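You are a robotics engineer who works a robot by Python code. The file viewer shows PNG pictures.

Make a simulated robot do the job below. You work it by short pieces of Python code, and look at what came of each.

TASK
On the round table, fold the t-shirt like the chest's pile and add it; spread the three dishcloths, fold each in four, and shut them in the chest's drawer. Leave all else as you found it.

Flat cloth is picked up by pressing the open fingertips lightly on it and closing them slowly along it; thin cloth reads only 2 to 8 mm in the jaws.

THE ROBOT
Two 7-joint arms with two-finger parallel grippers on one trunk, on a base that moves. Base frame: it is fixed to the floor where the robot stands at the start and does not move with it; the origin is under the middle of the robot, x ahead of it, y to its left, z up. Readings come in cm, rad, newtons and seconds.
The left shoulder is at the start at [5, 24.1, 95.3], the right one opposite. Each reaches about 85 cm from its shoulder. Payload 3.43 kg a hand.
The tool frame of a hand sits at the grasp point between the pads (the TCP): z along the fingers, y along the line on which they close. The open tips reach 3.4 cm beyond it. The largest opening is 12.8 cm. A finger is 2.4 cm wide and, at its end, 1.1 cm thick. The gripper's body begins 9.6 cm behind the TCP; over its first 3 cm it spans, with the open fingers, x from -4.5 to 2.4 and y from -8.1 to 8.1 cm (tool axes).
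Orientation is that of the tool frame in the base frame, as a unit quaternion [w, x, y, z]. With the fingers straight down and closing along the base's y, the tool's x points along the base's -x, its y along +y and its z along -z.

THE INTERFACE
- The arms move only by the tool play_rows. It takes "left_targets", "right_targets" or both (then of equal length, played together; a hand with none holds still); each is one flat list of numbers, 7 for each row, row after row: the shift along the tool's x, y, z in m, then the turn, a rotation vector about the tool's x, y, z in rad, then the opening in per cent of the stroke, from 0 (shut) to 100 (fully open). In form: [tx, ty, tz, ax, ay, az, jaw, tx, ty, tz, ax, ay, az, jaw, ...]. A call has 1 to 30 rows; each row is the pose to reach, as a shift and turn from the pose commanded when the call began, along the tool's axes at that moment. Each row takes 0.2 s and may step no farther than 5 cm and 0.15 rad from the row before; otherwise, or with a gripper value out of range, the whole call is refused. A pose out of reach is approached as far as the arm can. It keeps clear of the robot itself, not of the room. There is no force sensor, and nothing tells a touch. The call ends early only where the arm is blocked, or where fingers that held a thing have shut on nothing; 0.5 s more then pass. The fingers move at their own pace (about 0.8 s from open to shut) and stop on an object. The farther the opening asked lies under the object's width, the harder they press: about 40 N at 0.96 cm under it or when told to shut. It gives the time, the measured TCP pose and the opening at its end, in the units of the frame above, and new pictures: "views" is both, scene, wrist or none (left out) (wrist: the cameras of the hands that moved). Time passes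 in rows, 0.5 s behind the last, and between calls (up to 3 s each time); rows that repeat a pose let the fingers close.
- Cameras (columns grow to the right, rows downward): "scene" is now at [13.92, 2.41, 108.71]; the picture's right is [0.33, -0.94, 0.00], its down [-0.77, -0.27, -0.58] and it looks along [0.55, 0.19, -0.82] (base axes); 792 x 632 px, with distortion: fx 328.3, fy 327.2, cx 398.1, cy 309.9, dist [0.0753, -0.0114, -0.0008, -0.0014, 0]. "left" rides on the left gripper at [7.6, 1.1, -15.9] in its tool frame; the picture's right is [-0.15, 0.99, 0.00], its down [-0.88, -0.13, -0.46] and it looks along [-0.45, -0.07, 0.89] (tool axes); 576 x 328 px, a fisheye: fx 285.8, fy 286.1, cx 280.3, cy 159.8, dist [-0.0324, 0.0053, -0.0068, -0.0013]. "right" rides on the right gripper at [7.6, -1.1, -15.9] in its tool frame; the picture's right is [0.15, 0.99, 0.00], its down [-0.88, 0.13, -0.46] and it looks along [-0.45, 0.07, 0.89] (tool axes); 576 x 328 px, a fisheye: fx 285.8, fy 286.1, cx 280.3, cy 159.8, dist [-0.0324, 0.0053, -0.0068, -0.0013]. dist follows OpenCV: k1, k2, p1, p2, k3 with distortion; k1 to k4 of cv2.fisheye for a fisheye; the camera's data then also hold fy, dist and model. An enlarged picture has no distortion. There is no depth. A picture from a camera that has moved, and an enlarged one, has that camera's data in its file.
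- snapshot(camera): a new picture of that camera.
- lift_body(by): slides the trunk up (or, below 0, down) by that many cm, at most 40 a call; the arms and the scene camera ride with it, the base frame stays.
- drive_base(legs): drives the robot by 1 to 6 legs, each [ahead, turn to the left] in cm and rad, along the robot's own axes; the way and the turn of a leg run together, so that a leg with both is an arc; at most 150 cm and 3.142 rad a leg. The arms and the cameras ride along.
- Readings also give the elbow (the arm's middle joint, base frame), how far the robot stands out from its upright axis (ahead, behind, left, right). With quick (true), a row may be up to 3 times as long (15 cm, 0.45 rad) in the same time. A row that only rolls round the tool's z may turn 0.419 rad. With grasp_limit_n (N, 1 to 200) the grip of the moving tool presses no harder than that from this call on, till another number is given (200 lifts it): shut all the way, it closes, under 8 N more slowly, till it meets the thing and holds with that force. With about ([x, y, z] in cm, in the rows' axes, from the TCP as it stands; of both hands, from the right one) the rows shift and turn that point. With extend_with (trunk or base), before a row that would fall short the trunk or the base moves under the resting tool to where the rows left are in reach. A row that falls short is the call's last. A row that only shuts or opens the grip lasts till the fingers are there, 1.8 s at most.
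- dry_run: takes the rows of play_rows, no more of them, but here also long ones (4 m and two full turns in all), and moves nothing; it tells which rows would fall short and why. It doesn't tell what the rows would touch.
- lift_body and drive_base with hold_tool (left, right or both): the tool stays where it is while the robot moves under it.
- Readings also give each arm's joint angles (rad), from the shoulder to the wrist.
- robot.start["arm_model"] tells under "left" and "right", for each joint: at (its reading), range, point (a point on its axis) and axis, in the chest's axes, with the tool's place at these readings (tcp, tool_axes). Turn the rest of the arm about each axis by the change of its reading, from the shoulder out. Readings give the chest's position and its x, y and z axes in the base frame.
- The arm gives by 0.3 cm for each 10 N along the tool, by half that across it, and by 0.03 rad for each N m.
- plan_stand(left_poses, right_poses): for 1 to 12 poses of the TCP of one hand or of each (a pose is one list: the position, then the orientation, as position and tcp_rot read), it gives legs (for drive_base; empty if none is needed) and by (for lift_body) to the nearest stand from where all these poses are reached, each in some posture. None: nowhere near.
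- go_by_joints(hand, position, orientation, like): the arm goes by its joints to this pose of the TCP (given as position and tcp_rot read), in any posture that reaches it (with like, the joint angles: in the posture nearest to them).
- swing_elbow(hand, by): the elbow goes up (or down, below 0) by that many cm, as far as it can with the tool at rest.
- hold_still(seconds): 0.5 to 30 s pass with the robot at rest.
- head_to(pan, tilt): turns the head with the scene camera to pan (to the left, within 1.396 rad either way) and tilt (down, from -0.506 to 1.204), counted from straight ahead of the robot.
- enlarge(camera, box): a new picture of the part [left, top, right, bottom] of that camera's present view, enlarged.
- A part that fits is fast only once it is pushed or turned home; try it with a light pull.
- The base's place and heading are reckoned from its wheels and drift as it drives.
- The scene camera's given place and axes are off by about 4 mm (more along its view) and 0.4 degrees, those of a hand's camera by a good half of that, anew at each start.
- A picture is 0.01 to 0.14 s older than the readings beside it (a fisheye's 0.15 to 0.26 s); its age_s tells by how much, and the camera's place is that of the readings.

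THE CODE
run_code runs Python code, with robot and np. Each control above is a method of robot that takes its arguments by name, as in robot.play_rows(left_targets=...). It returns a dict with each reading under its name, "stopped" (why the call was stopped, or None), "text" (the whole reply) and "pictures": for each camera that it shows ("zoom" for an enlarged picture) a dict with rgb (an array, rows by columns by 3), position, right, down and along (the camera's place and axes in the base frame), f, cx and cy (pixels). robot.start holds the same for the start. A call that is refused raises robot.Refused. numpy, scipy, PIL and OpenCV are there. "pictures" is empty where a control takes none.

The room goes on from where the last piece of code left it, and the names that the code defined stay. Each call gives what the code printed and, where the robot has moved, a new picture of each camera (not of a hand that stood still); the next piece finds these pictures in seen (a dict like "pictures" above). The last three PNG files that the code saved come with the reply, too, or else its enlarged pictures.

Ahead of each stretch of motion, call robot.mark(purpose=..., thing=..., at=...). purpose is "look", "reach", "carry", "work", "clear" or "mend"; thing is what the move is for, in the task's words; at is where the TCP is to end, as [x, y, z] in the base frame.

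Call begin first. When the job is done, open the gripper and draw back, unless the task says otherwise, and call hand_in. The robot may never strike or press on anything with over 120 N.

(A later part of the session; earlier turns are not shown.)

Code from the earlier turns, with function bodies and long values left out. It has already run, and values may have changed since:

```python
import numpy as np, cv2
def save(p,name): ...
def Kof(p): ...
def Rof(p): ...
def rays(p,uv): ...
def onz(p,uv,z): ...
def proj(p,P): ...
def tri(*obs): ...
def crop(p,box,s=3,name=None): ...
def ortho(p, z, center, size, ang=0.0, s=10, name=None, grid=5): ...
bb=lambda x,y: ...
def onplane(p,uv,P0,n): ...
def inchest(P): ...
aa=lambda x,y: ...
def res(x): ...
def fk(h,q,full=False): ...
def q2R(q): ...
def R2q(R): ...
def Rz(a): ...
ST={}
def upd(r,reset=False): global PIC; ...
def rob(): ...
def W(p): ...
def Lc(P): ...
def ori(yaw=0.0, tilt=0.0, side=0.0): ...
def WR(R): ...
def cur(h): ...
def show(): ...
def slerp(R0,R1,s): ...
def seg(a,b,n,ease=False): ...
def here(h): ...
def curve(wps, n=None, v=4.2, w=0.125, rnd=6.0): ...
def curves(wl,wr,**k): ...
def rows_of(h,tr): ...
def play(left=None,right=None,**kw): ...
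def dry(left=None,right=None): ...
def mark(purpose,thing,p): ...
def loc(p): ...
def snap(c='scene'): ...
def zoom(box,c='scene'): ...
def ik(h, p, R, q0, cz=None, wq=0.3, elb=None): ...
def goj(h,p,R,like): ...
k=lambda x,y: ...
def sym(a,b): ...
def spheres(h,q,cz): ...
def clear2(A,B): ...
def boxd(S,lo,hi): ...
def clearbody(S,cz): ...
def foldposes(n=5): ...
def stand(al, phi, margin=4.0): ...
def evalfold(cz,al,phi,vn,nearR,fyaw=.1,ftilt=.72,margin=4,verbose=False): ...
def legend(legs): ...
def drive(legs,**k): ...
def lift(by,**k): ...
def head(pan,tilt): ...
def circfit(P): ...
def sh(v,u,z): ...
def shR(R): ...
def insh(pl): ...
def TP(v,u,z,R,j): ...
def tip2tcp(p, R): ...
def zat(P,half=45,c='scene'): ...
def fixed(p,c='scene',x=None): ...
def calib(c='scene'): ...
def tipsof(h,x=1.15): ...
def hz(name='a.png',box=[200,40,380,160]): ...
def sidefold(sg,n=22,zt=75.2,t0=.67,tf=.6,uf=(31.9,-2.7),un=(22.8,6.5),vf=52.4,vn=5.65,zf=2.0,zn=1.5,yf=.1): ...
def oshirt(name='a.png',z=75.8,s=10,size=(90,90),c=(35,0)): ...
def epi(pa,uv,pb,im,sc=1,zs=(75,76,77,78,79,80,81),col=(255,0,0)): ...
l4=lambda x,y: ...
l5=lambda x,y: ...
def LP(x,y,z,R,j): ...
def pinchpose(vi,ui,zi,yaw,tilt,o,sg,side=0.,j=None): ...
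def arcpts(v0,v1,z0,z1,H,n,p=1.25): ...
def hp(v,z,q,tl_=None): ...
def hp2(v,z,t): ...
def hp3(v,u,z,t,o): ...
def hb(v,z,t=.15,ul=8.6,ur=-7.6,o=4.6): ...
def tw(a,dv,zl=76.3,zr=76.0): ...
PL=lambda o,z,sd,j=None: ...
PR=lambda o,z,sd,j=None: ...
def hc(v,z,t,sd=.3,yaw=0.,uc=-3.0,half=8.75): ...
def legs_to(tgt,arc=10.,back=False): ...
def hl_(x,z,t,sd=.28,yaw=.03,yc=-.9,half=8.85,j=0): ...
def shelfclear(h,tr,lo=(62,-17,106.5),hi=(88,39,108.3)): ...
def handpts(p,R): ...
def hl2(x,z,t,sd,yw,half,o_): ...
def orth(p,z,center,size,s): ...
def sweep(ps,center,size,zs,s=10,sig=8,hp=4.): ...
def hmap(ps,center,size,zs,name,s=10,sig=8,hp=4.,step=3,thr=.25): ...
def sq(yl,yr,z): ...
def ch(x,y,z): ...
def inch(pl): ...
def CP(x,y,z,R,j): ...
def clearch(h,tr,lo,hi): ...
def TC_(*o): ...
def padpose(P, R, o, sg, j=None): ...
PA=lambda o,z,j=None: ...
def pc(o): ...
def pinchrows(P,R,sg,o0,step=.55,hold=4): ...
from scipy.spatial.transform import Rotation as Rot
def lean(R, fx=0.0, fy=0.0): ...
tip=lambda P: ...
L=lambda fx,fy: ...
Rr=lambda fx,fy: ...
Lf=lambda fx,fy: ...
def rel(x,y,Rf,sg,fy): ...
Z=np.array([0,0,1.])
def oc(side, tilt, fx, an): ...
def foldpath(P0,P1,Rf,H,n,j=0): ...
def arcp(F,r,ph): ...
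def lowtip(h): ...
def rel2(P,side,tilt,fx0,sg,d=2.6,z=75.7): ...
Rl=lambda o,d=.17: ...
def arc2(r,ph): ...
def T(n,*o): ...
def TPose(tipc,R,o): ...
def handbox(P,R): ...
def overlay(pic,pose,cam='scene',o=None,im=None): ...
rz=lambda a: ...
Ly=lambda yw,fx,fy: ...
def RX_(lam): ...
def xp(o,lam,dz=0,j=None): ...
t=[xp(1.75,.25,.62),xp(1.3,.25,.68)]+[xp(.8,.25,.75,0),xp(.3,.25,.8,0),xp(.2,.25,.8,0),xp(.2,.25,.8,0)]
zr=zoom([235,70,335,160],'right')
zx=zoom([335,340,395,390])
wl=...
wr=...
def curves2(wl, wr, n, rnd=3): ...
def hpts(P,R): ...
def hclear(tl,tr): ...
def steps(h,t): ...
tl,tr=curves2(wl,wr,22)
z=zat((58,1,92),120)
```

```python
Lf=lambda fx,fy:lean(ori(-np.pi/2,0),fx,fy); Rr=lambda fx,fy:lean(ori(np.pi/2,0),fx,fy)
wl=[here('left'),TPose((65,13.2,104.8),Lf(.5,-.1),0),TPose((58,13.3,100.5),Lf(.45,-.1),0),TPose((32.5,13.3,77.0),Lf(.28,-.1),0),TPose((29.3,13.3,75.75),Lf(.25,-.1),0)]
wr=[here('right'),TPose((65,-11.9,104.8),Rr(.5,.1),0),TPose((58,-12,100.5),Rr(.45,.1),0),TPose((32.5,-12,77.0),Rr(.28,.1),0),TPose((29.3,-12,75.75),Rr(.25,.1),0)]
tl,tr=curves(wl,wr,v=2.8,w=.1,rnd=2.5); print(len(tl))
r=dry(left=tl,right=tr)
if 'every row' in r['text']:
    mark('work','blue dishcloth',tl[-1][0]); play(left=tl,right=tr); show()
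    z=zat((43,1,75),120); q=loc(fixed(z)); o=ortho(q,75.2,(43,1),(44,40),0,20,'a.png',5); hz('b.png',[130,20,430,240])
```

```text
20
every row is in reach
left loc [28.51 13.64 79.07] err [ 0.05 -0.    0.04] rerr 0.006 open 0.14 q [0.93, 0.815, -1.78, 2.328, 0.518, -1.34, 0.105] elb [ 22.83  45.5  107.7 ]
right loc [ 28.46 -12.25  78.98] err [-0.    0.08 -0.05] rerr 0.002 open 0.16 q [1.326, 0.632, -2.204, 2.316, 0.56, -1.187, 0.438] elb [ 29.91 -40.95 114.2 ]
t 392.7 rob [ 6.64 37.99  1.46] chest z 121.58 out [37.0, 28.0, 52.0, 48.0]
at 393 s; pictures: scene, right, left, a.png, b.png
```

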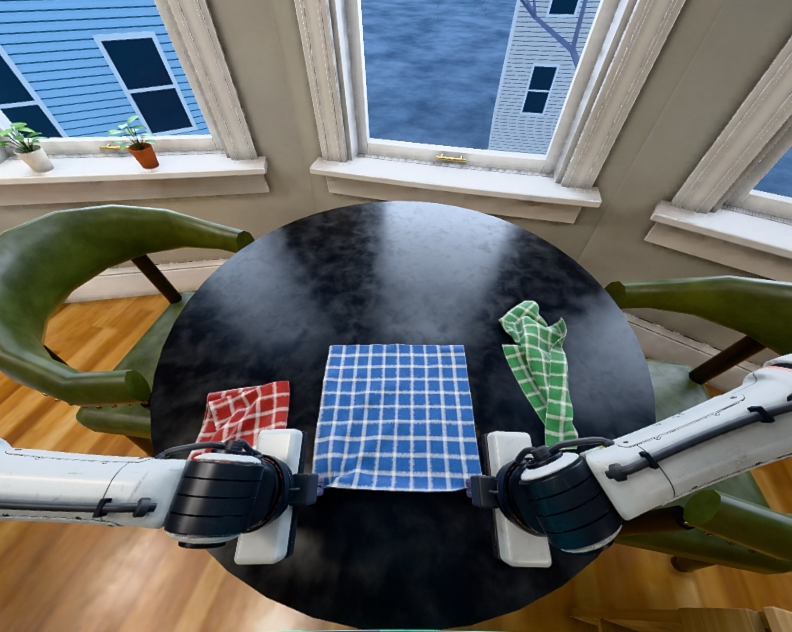

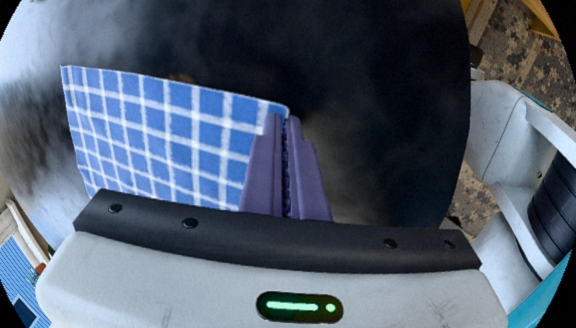

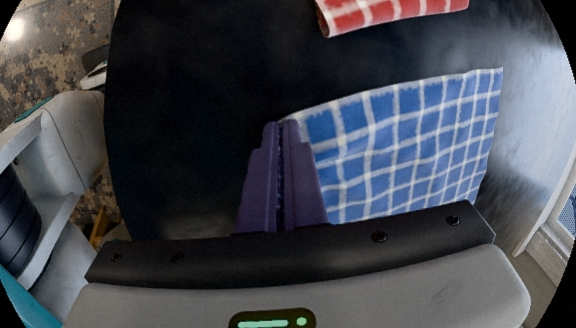

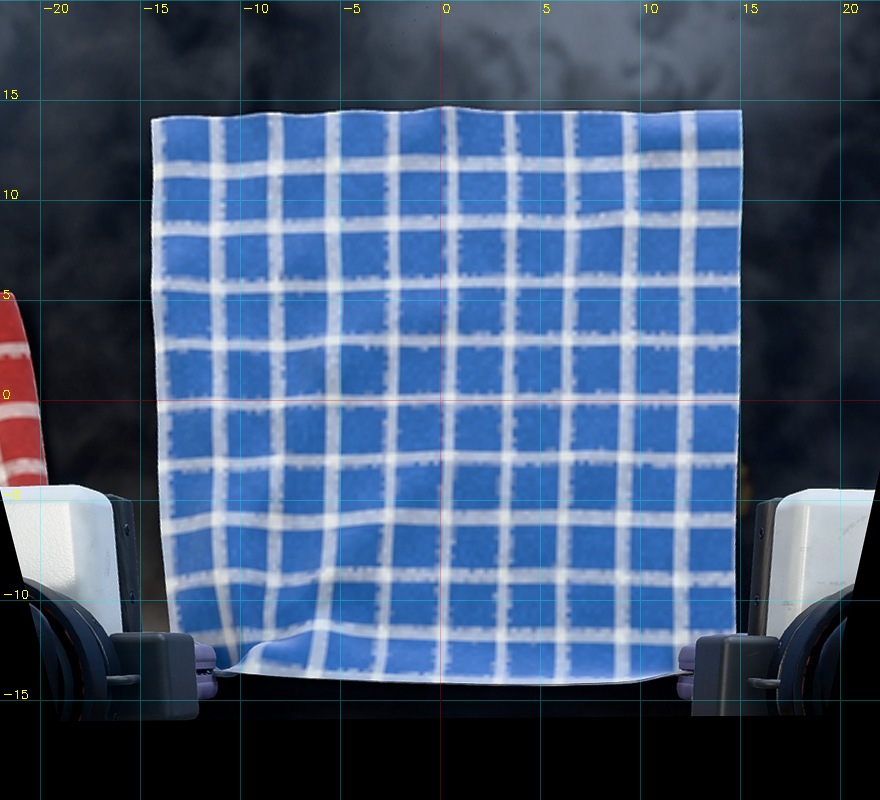

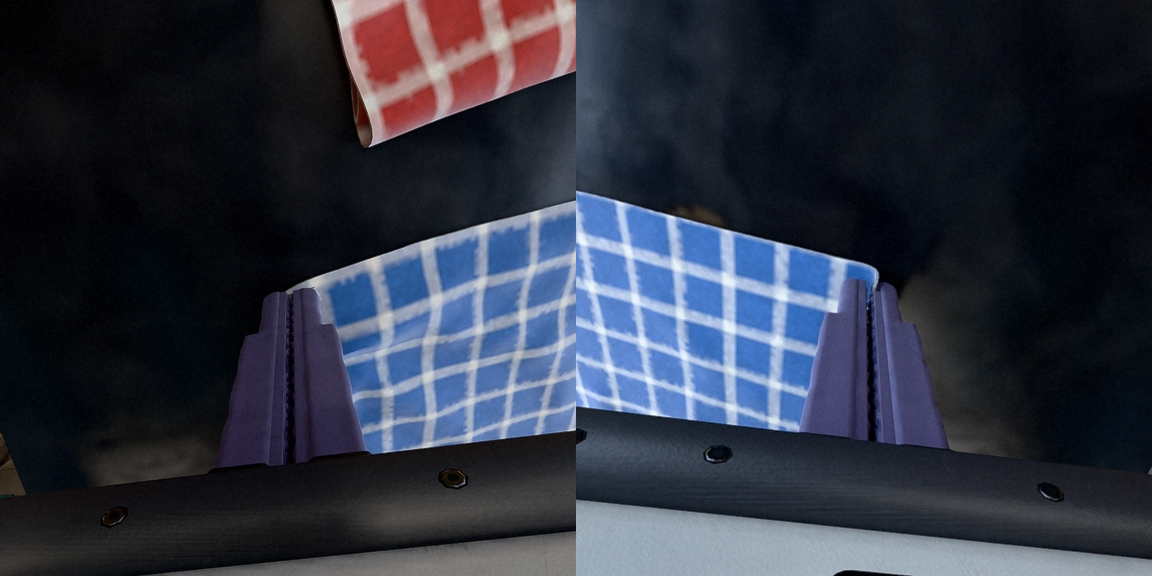

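```python
pl_,pr_=lowtip('left'),lowtip('right'); print(pl_,pr_)
tl=rel2(pl_+[0,.4,0],1,.1,.25,1,2.0,75.6); tr=rel2(pr_,-1,.1,.25,-1,2.0,75.6)
a,b=curves([tl[-1],(tl[-1][0]+[0,.5,6],tl[-1][1],pc(3)),padpose((42,17,86),oc(1,.25,0,0),3.7,1)],[tr[-1],(tr[-1][0]+[0,-.5,6],tr[-1][1],pc(3)),padpose((42,-15.5,86),oc(-1,.25,0,0),3.7,-1)],v=3.5,rnd=3)
tl+=a; tr+=b
r=dry(left=tl,right=tr); print(len(tl),steps('left',tl),steps('right',tr))
if 'every row' in r['text']:
    mark('clear','blue dishcloth',tl[-1][0]); play(left=tl,right=tr); show()
    z=zat((43,1,75),120); q=loc(fixed(z)); o=ortho(q,75.15,(43,1),(44,40),0,20,'a.png',5)
```

```text
[29.31 14.05 75.68] [ 29.31 -12.75  75.68]
every row is in reach
12 (np.float64(3.38), 0.115) (np.float64(3.39), 0.129)
left loc [40.2  16.65 89.63] err [ 0.05 -0.08  0.05] rerr 0.004 open 3.66 q [1.234, 0.923, -1.473, 1.993, 1.443, -1.279, -0.522] elb [ 24.19  47.77 115.2 ]
right loc [ 40.22 -15.12  89.57] err [ 0.07  0.11 -0.01] rerr 0.005 open 3.56 q [1.682, 0.833, -2.021, 1.99, 1.611, -0.979, -0.468] elb [ 27.13 -45.7  123.3 ]
t 395.7 rob [ 6.64 37.99  1.46] chest z 121.72 out [47.0, 28.0, 54.0, 53.0]
at 396 s; pictures: scene, right, left, a.png
```

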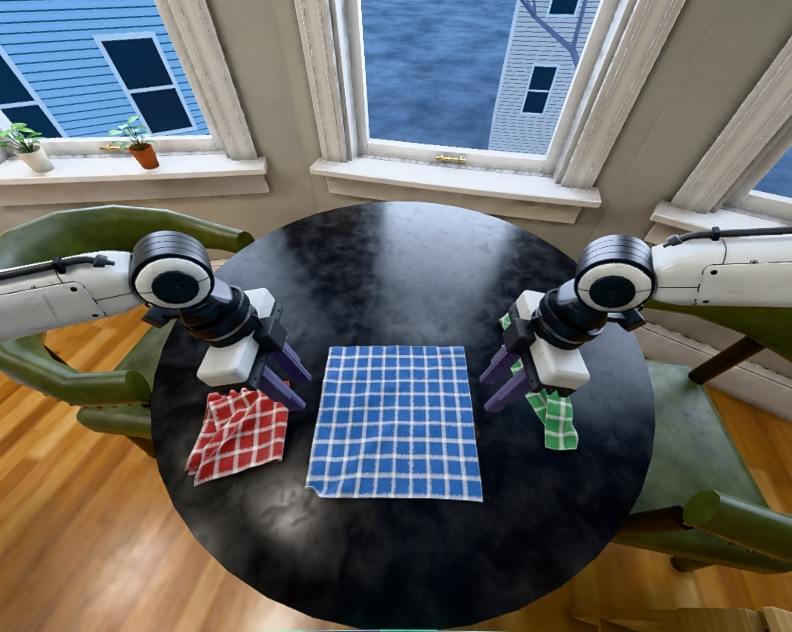

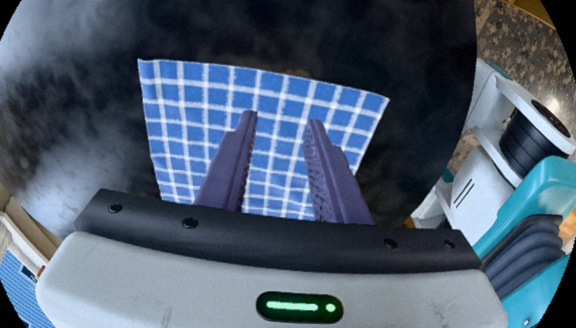

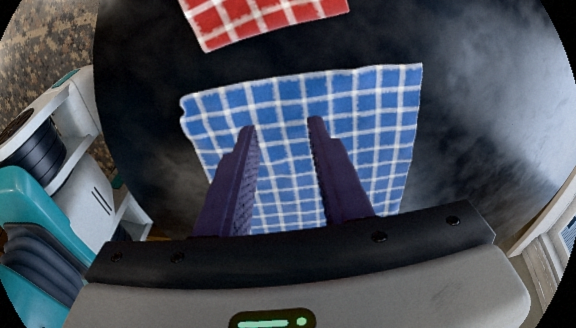

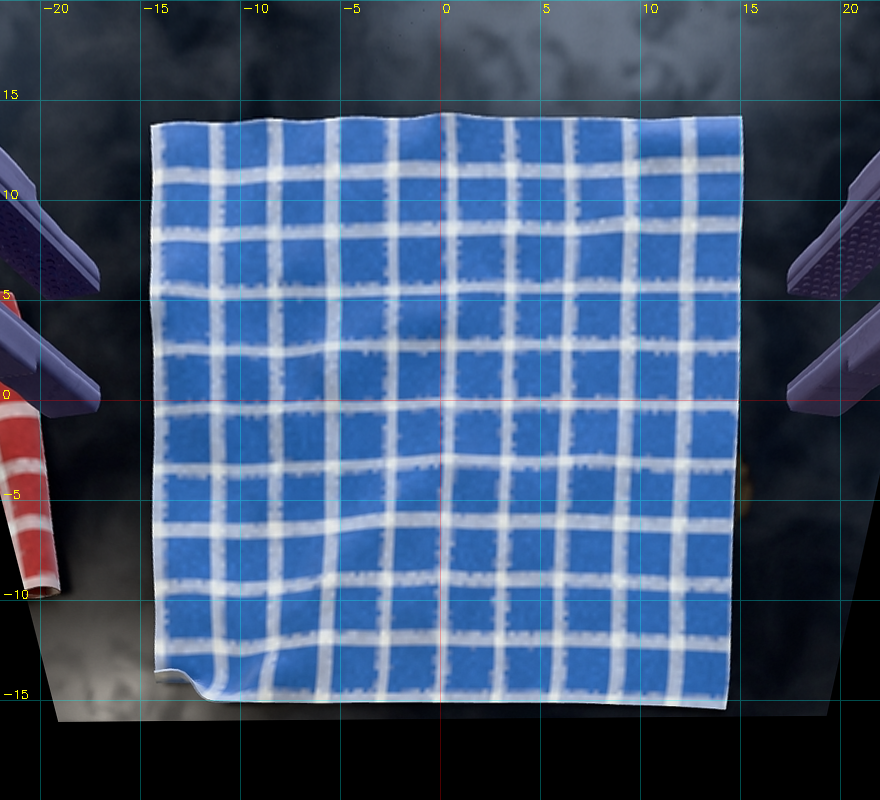

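```python
an=0.0
RBg=oc(1,.1,-.012,.012); RDg=oc(-1,.1,-.012,.012)
PB=np.array([54.55,14.3,74.95]); PD=np.array([54.95,-12.95,74.93])
tl,tr=curves([here('left'),padpose(PB+5*Z-[1,0,0],RBg,3.4,-1),padpose(PB+2*Z,RBg,3.4,-1)],[here('right'),padpose(PD+5*Z-[1,0,0],RDg,3.4,1),padpose(PD+2*Z,RDg,3.4,1)],v=3,rnd=3)
tl+=[padpose(PB+dz*Z,RBg,3.4,-1) for dz in(.6,0)]+pinchrows(PB,RBg,-1,3.4)
tr+=[padpose(PD+dz*Z,RDg,3.4,1) for dz in(.6,0)]+pinchrows(PD,RDg,1,3.4)
r=dry(left=tl,right=tr); print(len(tl))
if 'every row' in r['text']:
    mark('reach','blue dishcloth far corners',tl[-1][0]); play(left=tl,right=tr); show(); hz('b.png',[220,70,340,170])
    z=zat((43,1,75),120); q=loc(fixed(z)); o=ortho(q,75.15,(43,1),(44,40),0,20,'a.png',5)
```

```text
every row is in reach
18
left loc [54.74 13.87 78.64] err [ 0.04 -0.01  0.19] rerr 0.007 open 0.0 q [1.192, 0.387, -1.557, 1.093, 1.395, -1.234, -0.846] elb [ 32.28  34.09 110.7 ]
right loc [ 55.26 -12.4   78.69] err [0.17 0.13 0.26] rerr 0.010 open 0.0 q [1.405, 0.307, -1.984, 1.049, 1.758, -1.026, -0.871] elb [ 34.58 -31.57 115.8 ]
t 399.4 rob [ 6.64 37.99  1.46] chest z 121.57 out [62.0, 28.0, 40.0, 39.0]
at 399 s; pictures: scene, right, left, b.png, a.png
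```

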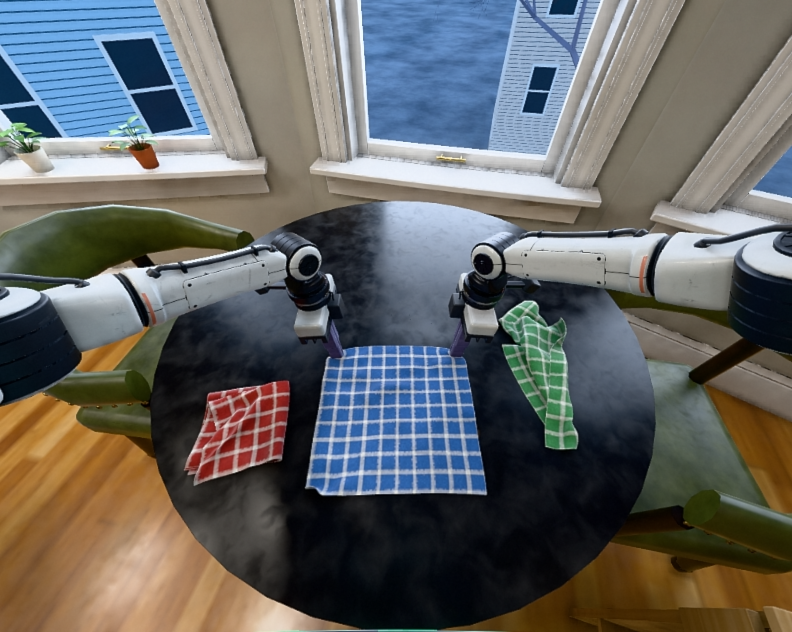

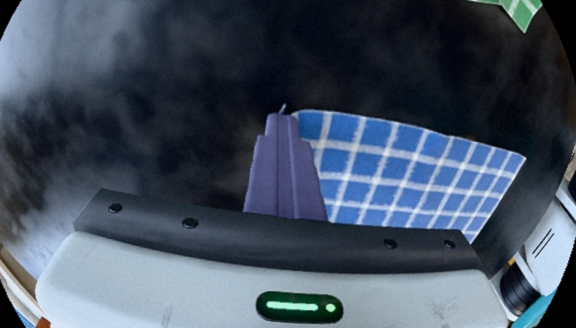

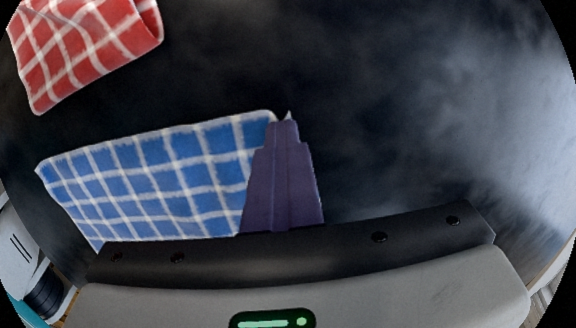

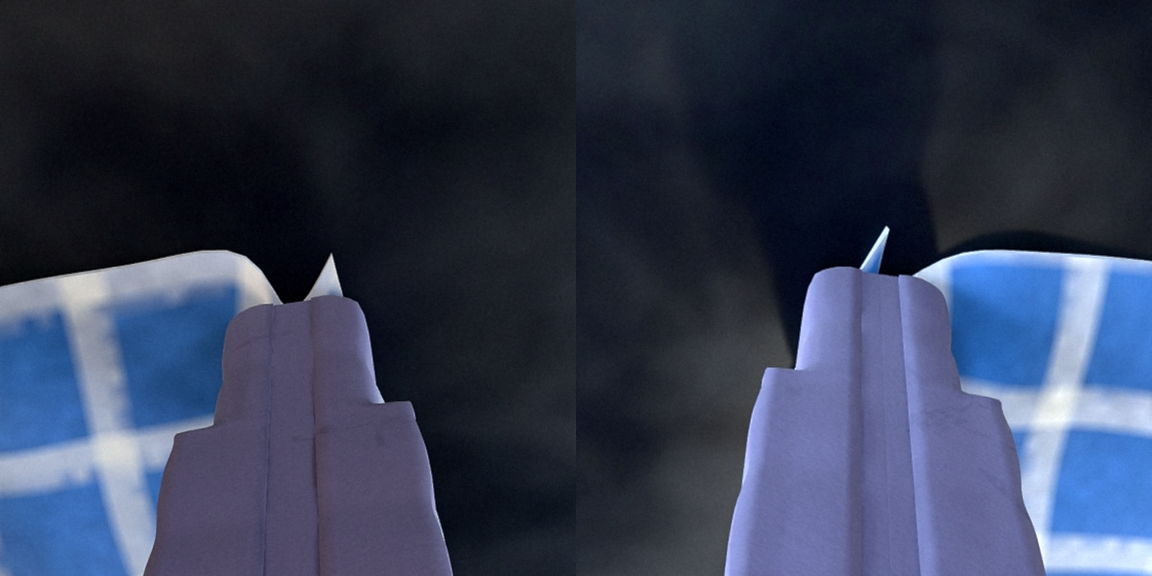

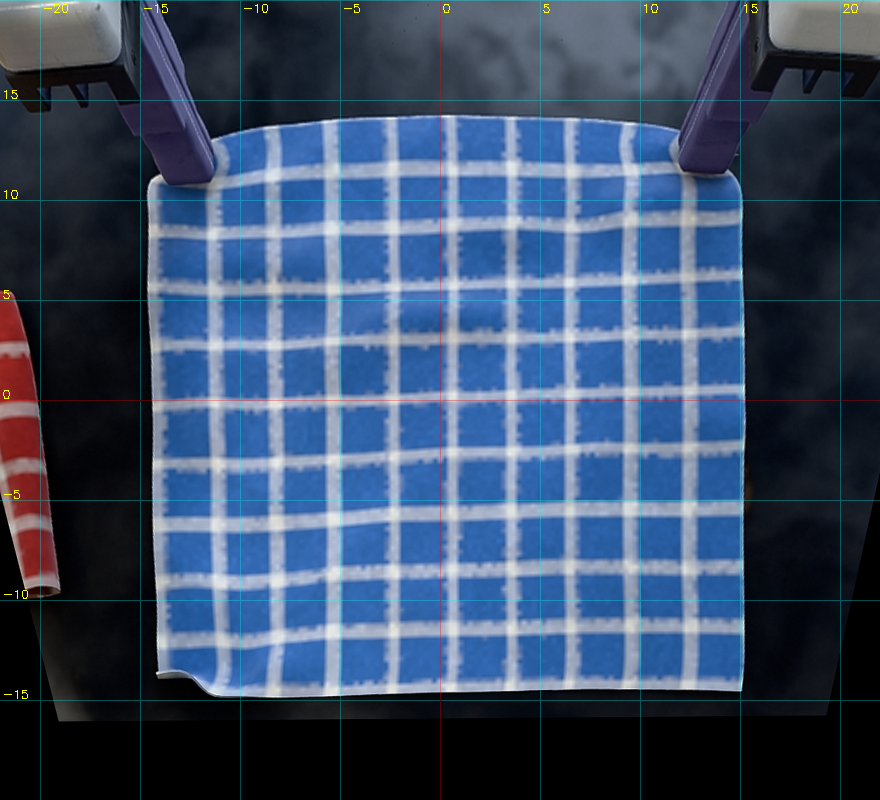

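```python
RBg=oc(1,.1,.01,.012); RDg=oc(-1,.1,.01,.012)
tl=[padpose(PB+dz*Z,RBg,o,-1) for o,dz in ((1.4,.4),(2.6,.9),(3.7,1.2))]; tr=[padpose(PD+dz*Z,RDg,o,1) for o,dz in ((1.4,.4),(2.6,.9),(3.7,1.2))]
mark('mend','blue dishcloth far corners',tl[-1][0]); play(left=tl,right=tr); show(); Zl,Zr=hz('b.png',[200,50,360,190])
z=zat((52,1,75),90); q=loc(fixed(z)); o=ortho(q,75.15,(54,1),(40,14),0,24,'a.png',2)
```

```text
left loc [56.41 13.89 79.71] err [ 0.04 -0.01  0.04] rerr 0.001 open 3.7 q [1.211, 0.363, -1.541, 1.037, 1.4, -1.246, -0.883] elb [ 32.77  33.34 111.2 ]
right loc [ 56.75 -12.47  79.57] err [-0.01  0.04 -0.08] rerr 0.004 open 3.7 q [1.41, 0.29, -1.965, 0.997, 1.765, -1.045, -0.906] elb [ 34.73 -31.05 116.  ]
t 400.4 rob [ 6.64 37.99  1.46] chest z 121.57 out [63.0, 28.0, 40.0, 38.0]
at 400 s; pictures: scene, right, left, b.png, a.png
```

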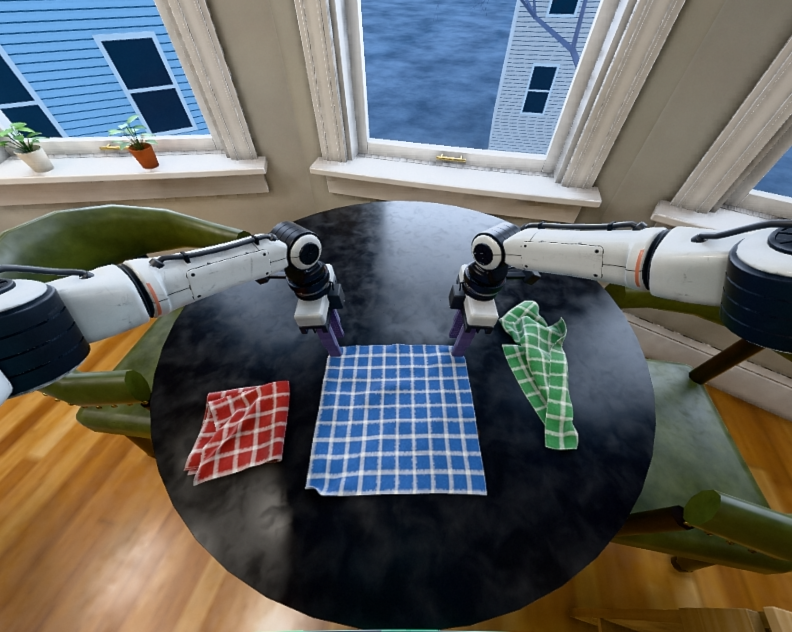

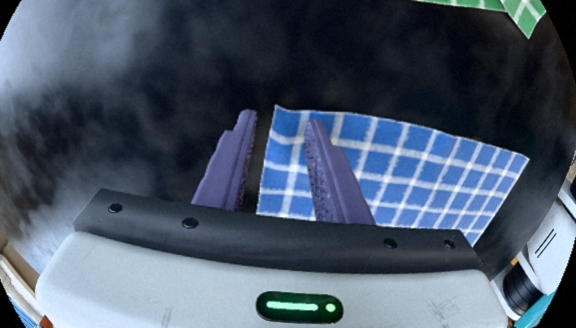

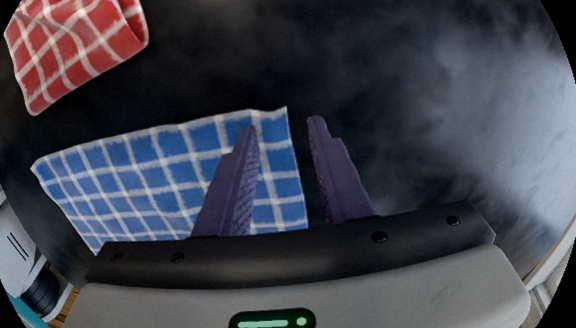

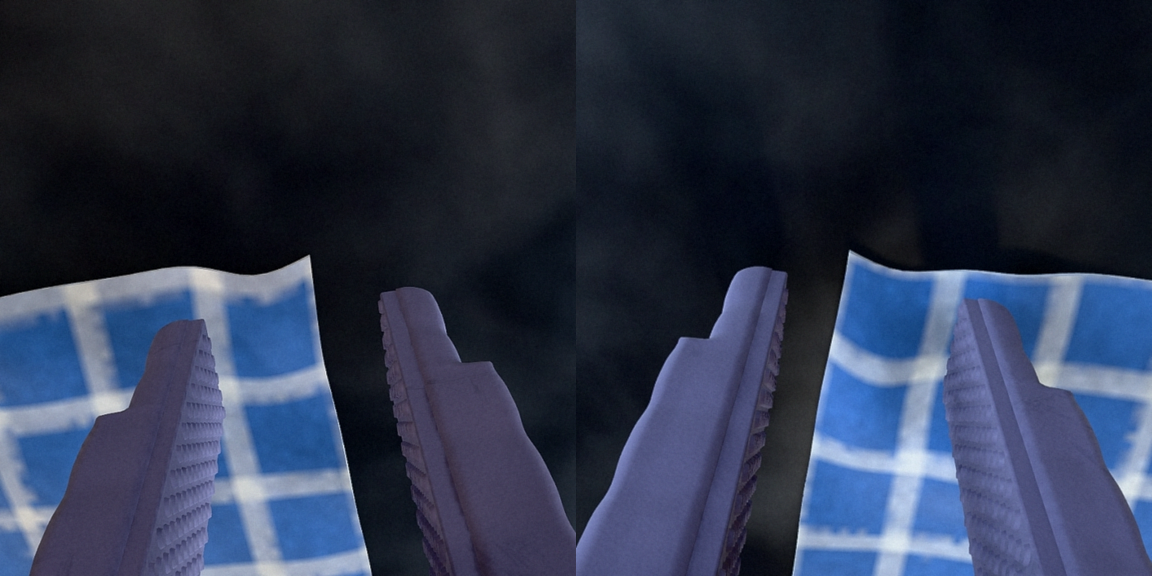

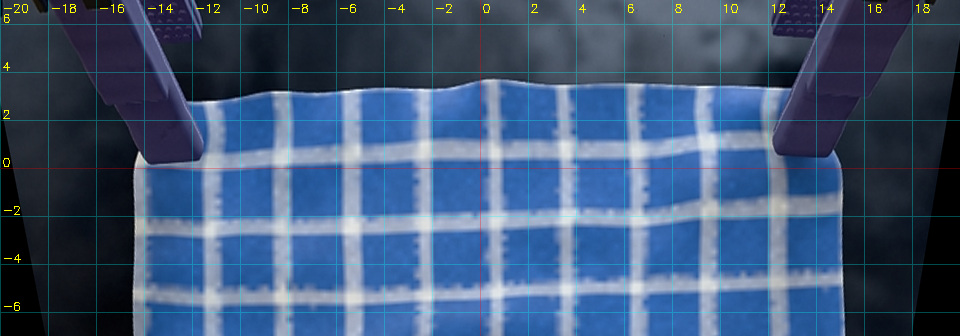

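```python
PB=np.array([53.6,14.3,74.93]); PD=np.array([54.15,-12.95,74.95])
RBg=oc(1,.1,.004,.012); RDg=oc(-1,.1,.004,.012)
tl=[padpose(PB+dz*Z,RBg,4.2,-1) for dz in(.7,0)]+pinchrows(PB,RBg,-1,4.2)
tr=[padpose(PD+dz*Z,RDg,4.2,1) for dz in(.7,0)]+pinchrows(PD,RDg,1,4.2)
mark('mend','blue dishcloth far corners',tl[-1][0]); play(left=tl,right=tr); show(); hz('b.png',[220,70,340,170])
z=zat((43,1,75),120); q=loc(fixed(z)); o=ortho(q,75.15,(43,1),(44,40),0,20,'a.png',5)
```

```text
left loc [53.74 13.84 78.65] err [ 0.05 -0.04  0.22] rerr 0.006 open 0.23 q [1.18, 0.426, -1.553, 1.178, 1.358, -1.229, -0.796] elb [ 31.84  35.25 110.5 ]
right loc [ 54.33 -12.35  78.67] err [0.09 0.17 0.22] rerr 0.011 open 0.23 q [1.428, 0.333, -2.018, 1.133, 1.737, -0.986, -0.812] elb [ 34.47 -32.39 116.4 ]
t 403.0 rob [ 6.64 37.99  1.46] chest z 121.55 out [61.0, 28.0, 41.0, 40.0]
at 403 s; pictures: scene, right, left, b.png, a.png
```

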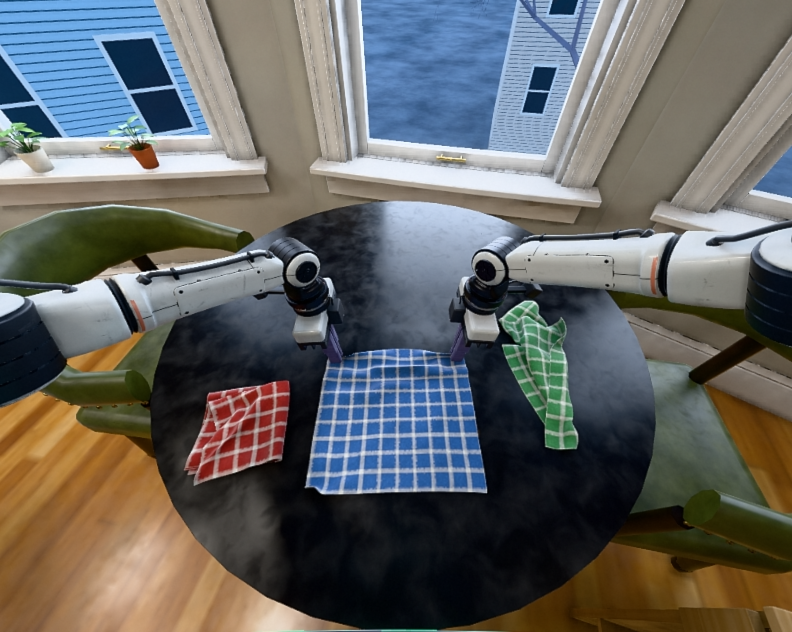

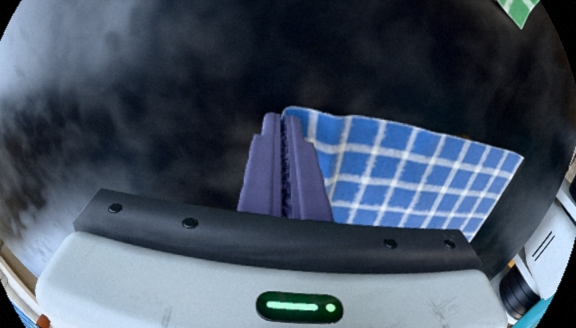

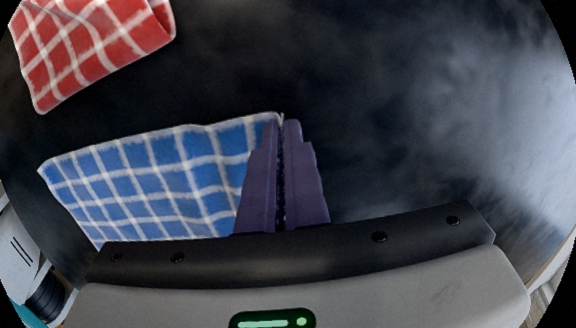

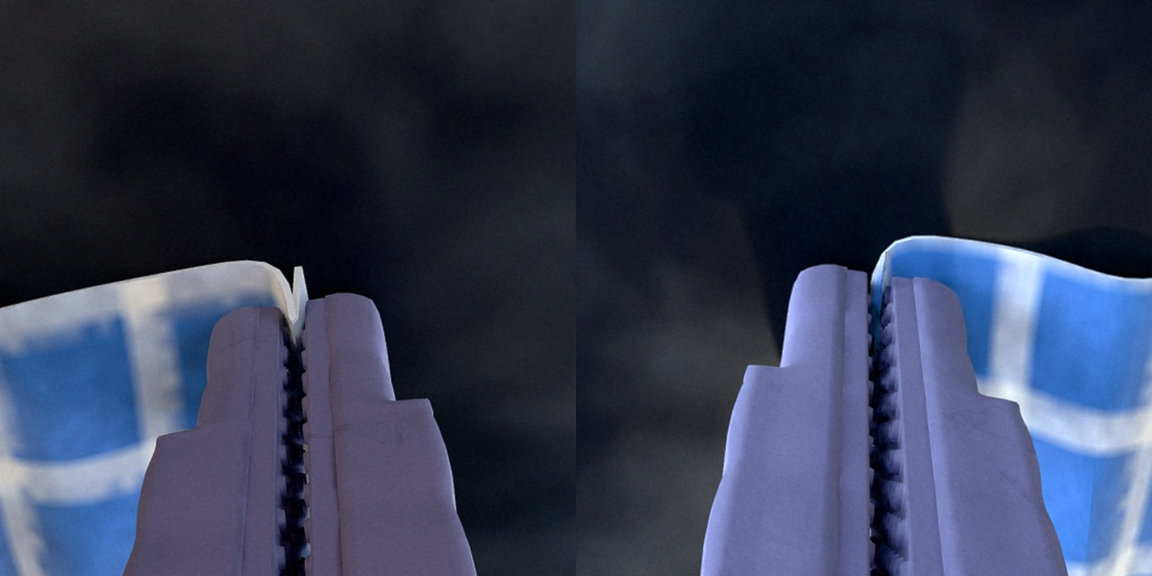

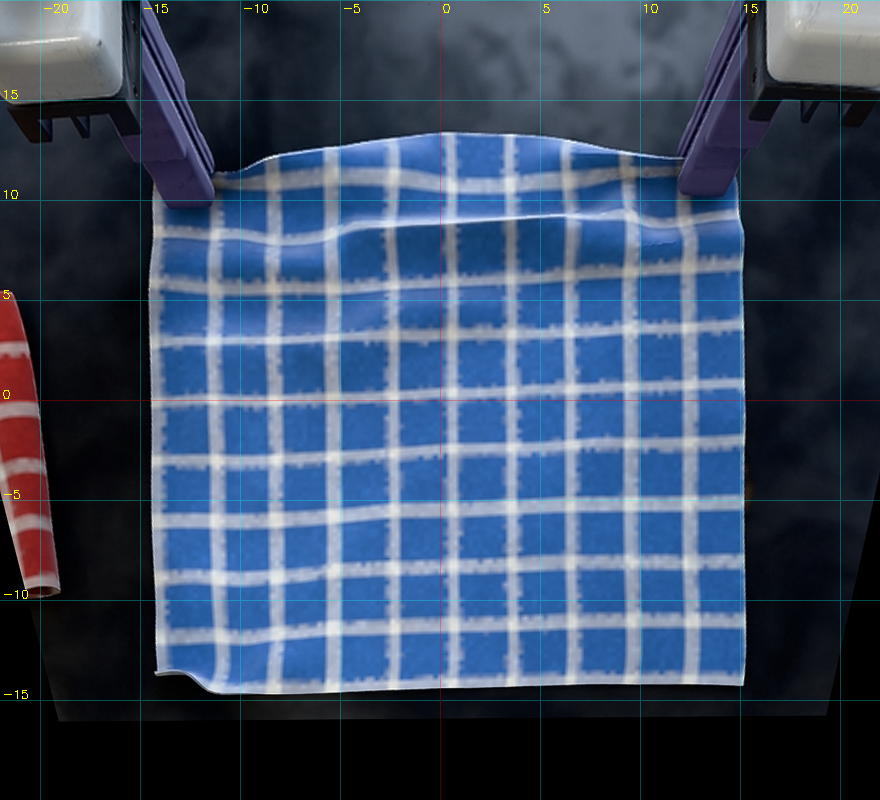

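```python
FL=np.array([43.0,14.2,75.2]); FR=np.array([43.75,-12.95,75.2]); f1=np.array([1.,0,0])
prof=[(.93,.07),(.9,.27),(.9,.55),(.93,.87),(.99,1.17),(1.04,1.45),(1.06,1.72),(1.04,1.98),(1.0,2.25),(.975,2.5),(.97,2.72),(.975,2.9),(.99,3.02),(1,3.09)]
def ap(F,r,ph): return F+f1*r*np.cos(ph)+Z*r*np.sin(ph)
tl=[LP(*ap(FL,11.5*k,ph),oc(1,.1,.4*max(0,ph-1)/2.1,.012),0) for k,ph in prof]
tr=[LP(*ap(FR,11.75*k,ph),oc(-1,.1,.4*max(0,ph-1)/2.1,.012),0) for k,ph in prof]
print([round(float(np.linalg.norm(tip(a)-tip(b))),1) for a,b in zip(tl,tr)], np.linalg.norm(tip(here('left'))-tip(here('right'))),steps('left',tl))
r=dry(left=tl,right=tr)
if 'every row' in r['text']:
    mark('work','blue dishcloth first fold',tl[-1][0]); play(left=tl,right=tr); show(); 
    z=zat((38,1,75),120); q=loc(fixed(z)); o=ortho(q,75.3,(38,1),(44,30),0,20,'a.png',5); Zl,Zr=hz('b.png',[150,20,410,220])
```

```text
[25.6, 25.6, 25.6, 25.6, 25.6, 25.6, 25.7, 25.7, 25.7, 25.7, 25.7, 25.7, 25.7, 25.8] 25.732492298270156 (np.float64(3.47), 0.053)
every row is in reach
left loc [30.19 13.77 79.08] err [ 0.01 -0.06  0.06] rerr 0.004 open 0.23 q [0.951, 0.805, -1.878, 2.337, 0.309, -1.347, 0.194] elb [ 23.27  45.25 107.8 ]
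right loc [ 30.66 -12.5   79.03] err [-0.01  0.11 -0.  ] rerr 0.005 open 0.23 q [1.276, 0.644, -2.208, 2.316, 0.367, -1.258, 0.454] elb [ 29.35 -41.32 112.9 ]
t 406.3 rob [ 6.64 37.99  1.46] chest z 121.54 out [36.0, 28.0, 52.0, 48.0]
at 407 s; pictures: scene, right, left, a.png, b.png
```

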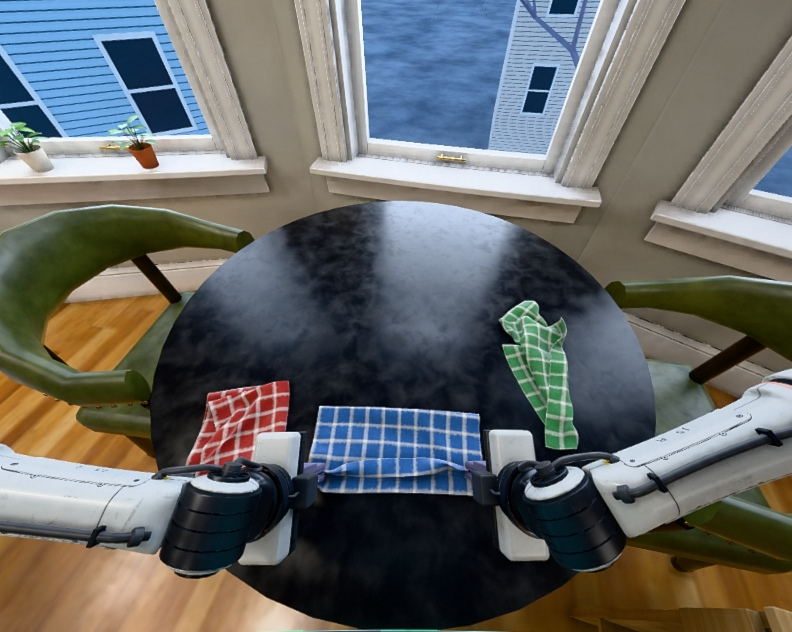

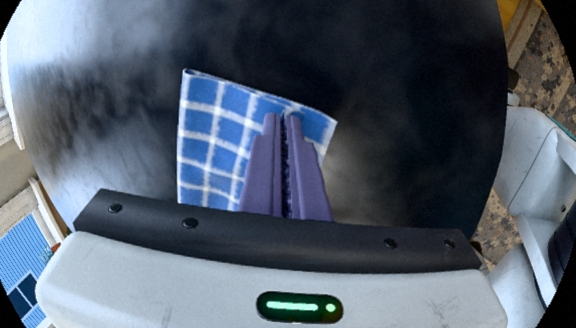

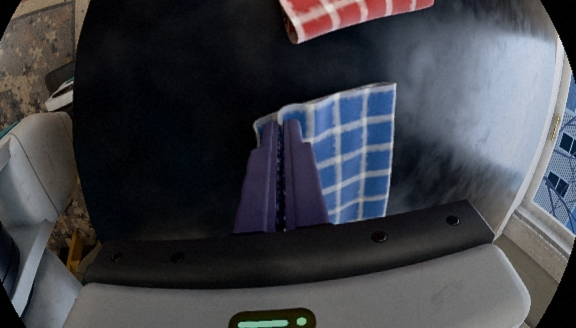

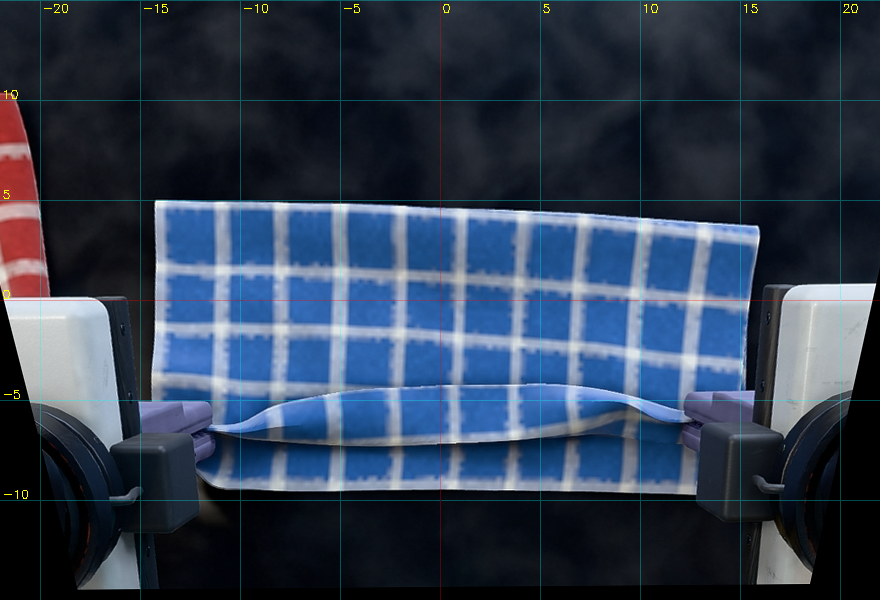

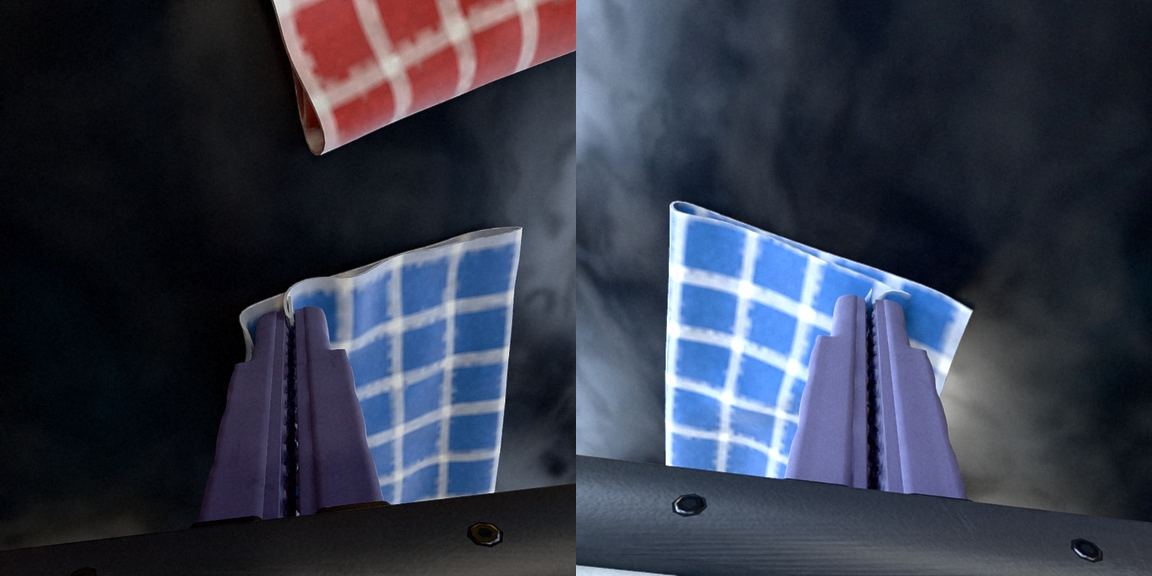

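```python
pl_,pr_=lowtip('left'),lowtip('right'); print(pl_,pr_)
tl=rel2(pl_+[.5,0,0],1,.1,.4,1,3.6,75.65); tr=rel2(pr_+[.6,0,0],-1,.1,.4,-1,4.2,75.65)
a,b=curves([tl[-1],(tl[-1][0]+[0,.5,5],tl[-1][1],pc(2.2)),padpose((34,18,85),oc(1,.3,0,0),2.2,1)],[tr[-1],(tr[-1][0]+[0,-.5,5],tr[-1][1],pc(2.2)),padpose((34,-17,85),oc(-1,.3,0,0),2.2,-1)],v=3.5,rnd=2.5)
tl+=a; tr+=b
print(len(tl),steps('left',tl),steps('right',tr))
tl=seg(here('left'),tl[0],2)+tl[1:]; tr=seg(here('right'),tr[0],2)+tr[1:]
r=dry(left=tl,right=tr); print(len(tl),steps('left',tl),steps('right',tr))
if 'every row' in r['text']:
    mark('clear','blue dishcloth',tl[-1][0]); play(left=tl,right=tr); show()
    z=zat((36,1,75),110); q=loc(fixed(z)); o=ortho(q,75.3,(36,1),(40,24),0,24,'a.png',2); Zl,Zr=hz('b.png',[150,20,410,220])
```

```text
[31.52 14.2  75.83] [ 32.02 -12.95  75.85]
10 (np.float64(3.01), 0.168) (np.float64(3.04), 0.168)
every row is in reach
11 (np.float64(3.01), 0.12) (np.float64(3.04), 0.12)
left loc [32.96 17.92 88.65] err [0.06 0.02 0.06] rerr 0.006 open 2.16 q [1.203, 1.121, -1.564, 2.253, 1.368, -1.143, -0.452] elb [ 19.16  51.32 116.3 ]
right loc [ 32.88 -16.83  88.56] err [-0.02  0.08 -0.03] rerr 0.006 open 2.23 q [1.695, 1.021, -2.126, 2.251, 1.445, -0.899, -0.374] elb [ 22.63 -49.53 122.9 ]
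t 409.3 rob [ 6.64 37.99  1.46] chest z 121.74 out [40.0, 28.0, 57.0, 56.0]
at 409 s; pictures: scene, right, left, a.png, b.png
```

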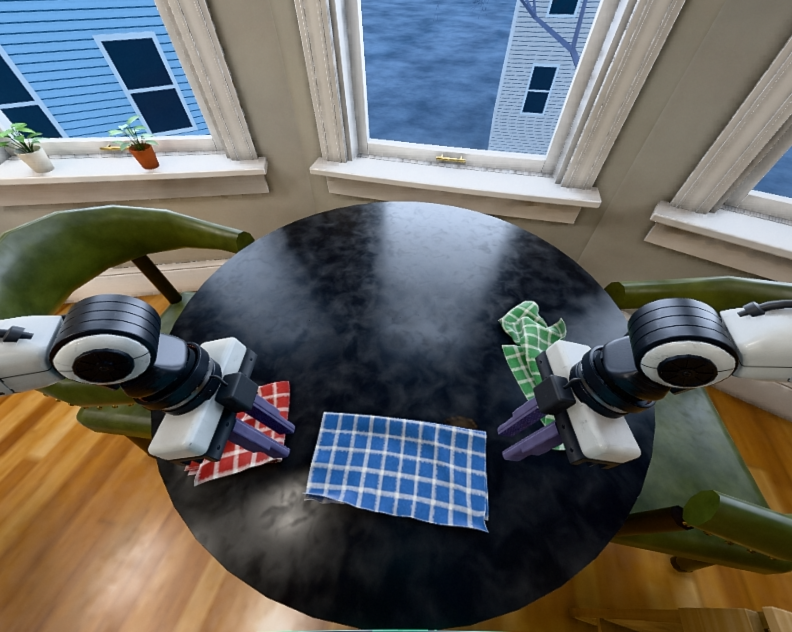

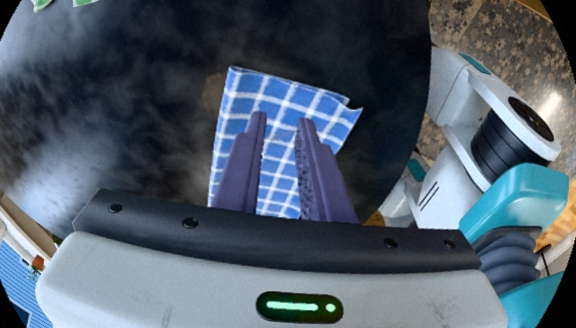

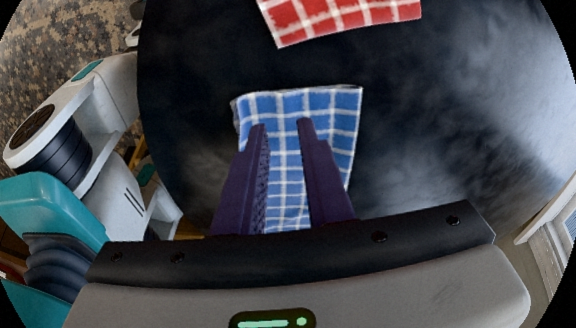

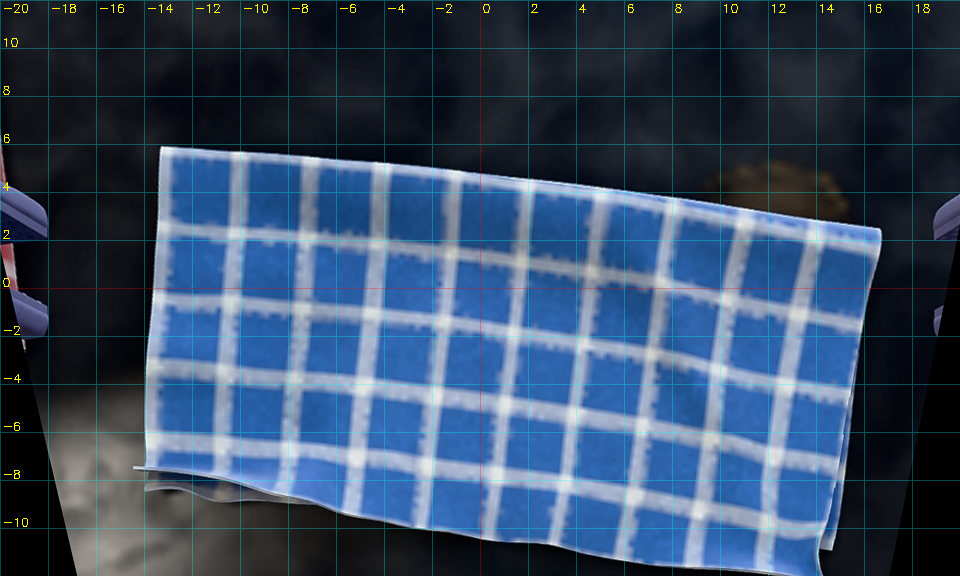

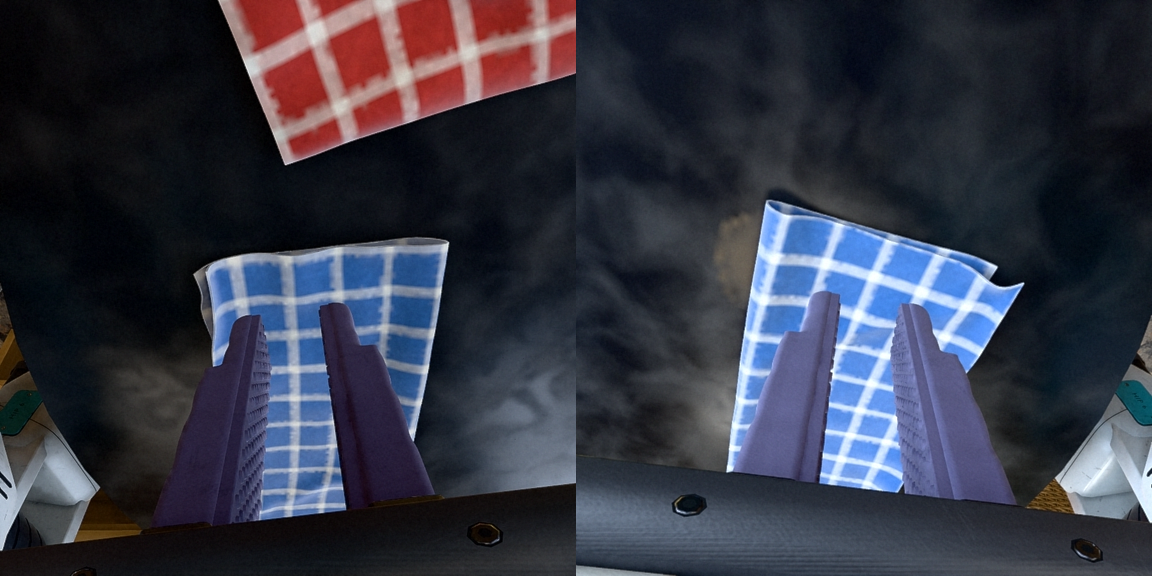

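```python
nB=np.array([.148,.989,0]); E0=np.array([31.4,-14.6,0]); yB=-.148
RG=ori(yB,.06); PG=E0+nB*4.4+Z*75.0-np.array([.45,0,0])
tl=curve([here('left'),(padpose(PG+[0,12,10],ori(-.7,.15),3.7,1)),padpose(PG+5*Z+[0,1,0],RG,3.7,1),padpose(PG+1.2*Z,RG,3.7,1)],v=3.5,w=.13,rnd=2.5)
tr=curve([here('right'),TPose((36,-34,88),ori(1.2,.35),3.5)],8,rnd=3)
print(hclear(tl,tr+[tr[-1]]*(len(tl)-len(tr))))
r=dry(left=tl,right=tr); print(len(tl),steps('left',tl)); r2=dry(left=[padpose(PG,RG,3.7,1)],right=[tr[-1]])
if 'every row' in r['text'] and 'every row' in r2['text']:
    mark('reach','blue dishcloth end',tl[-1][0]); play(left=tl,right=tr); show()
    print(q2R(ST['left_tcp_rot'])[2].round(4), cur('left')[1][2].round(4))
    zl=zoom([190,40,370,200],'left'); save(overlay(zl,padpose(PG+.25*Z,RG,3.7,1),'left'),'a.png')
```

```text
[28.6, 27.0, 25.5, 24.1, 22.9, 21.9, 20.9, 19.0, 16.4, 14.3, 12.7, 12.0, 12.5]
every row is in reach
13 (np.float64(2.81), 0.128)
every row is in reach
left loc [ 31.61 -12.16  79.68] err [ 0.03 -0.04  0.02] rerr 0.002 open 3.68 q [0.986, -0.136, -1.611, 1.478, 0.934, -1.555, 1.48] elb [ 30.27  18.06 104.6 ]
right loc [ 35.52 -35.01  91.14] err [-0.06  0.07 -0.05] rerr 0.003 open 3.56 q [1.763, 1.593, -2.046, 2.086, 1.676, -1.066, -0.782] elb [  6.24 -55.01 120.8 ]
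t 412.4 rob [ 6.64 37.99  1.46] chest z 121.5 out [41.0, 28.0, 30.0, 61.0]
[-0.06  0.   -1.  ] [-0.06  0.   -1.  ]
at 412 s; pictures: scene, right, left, a.png
```

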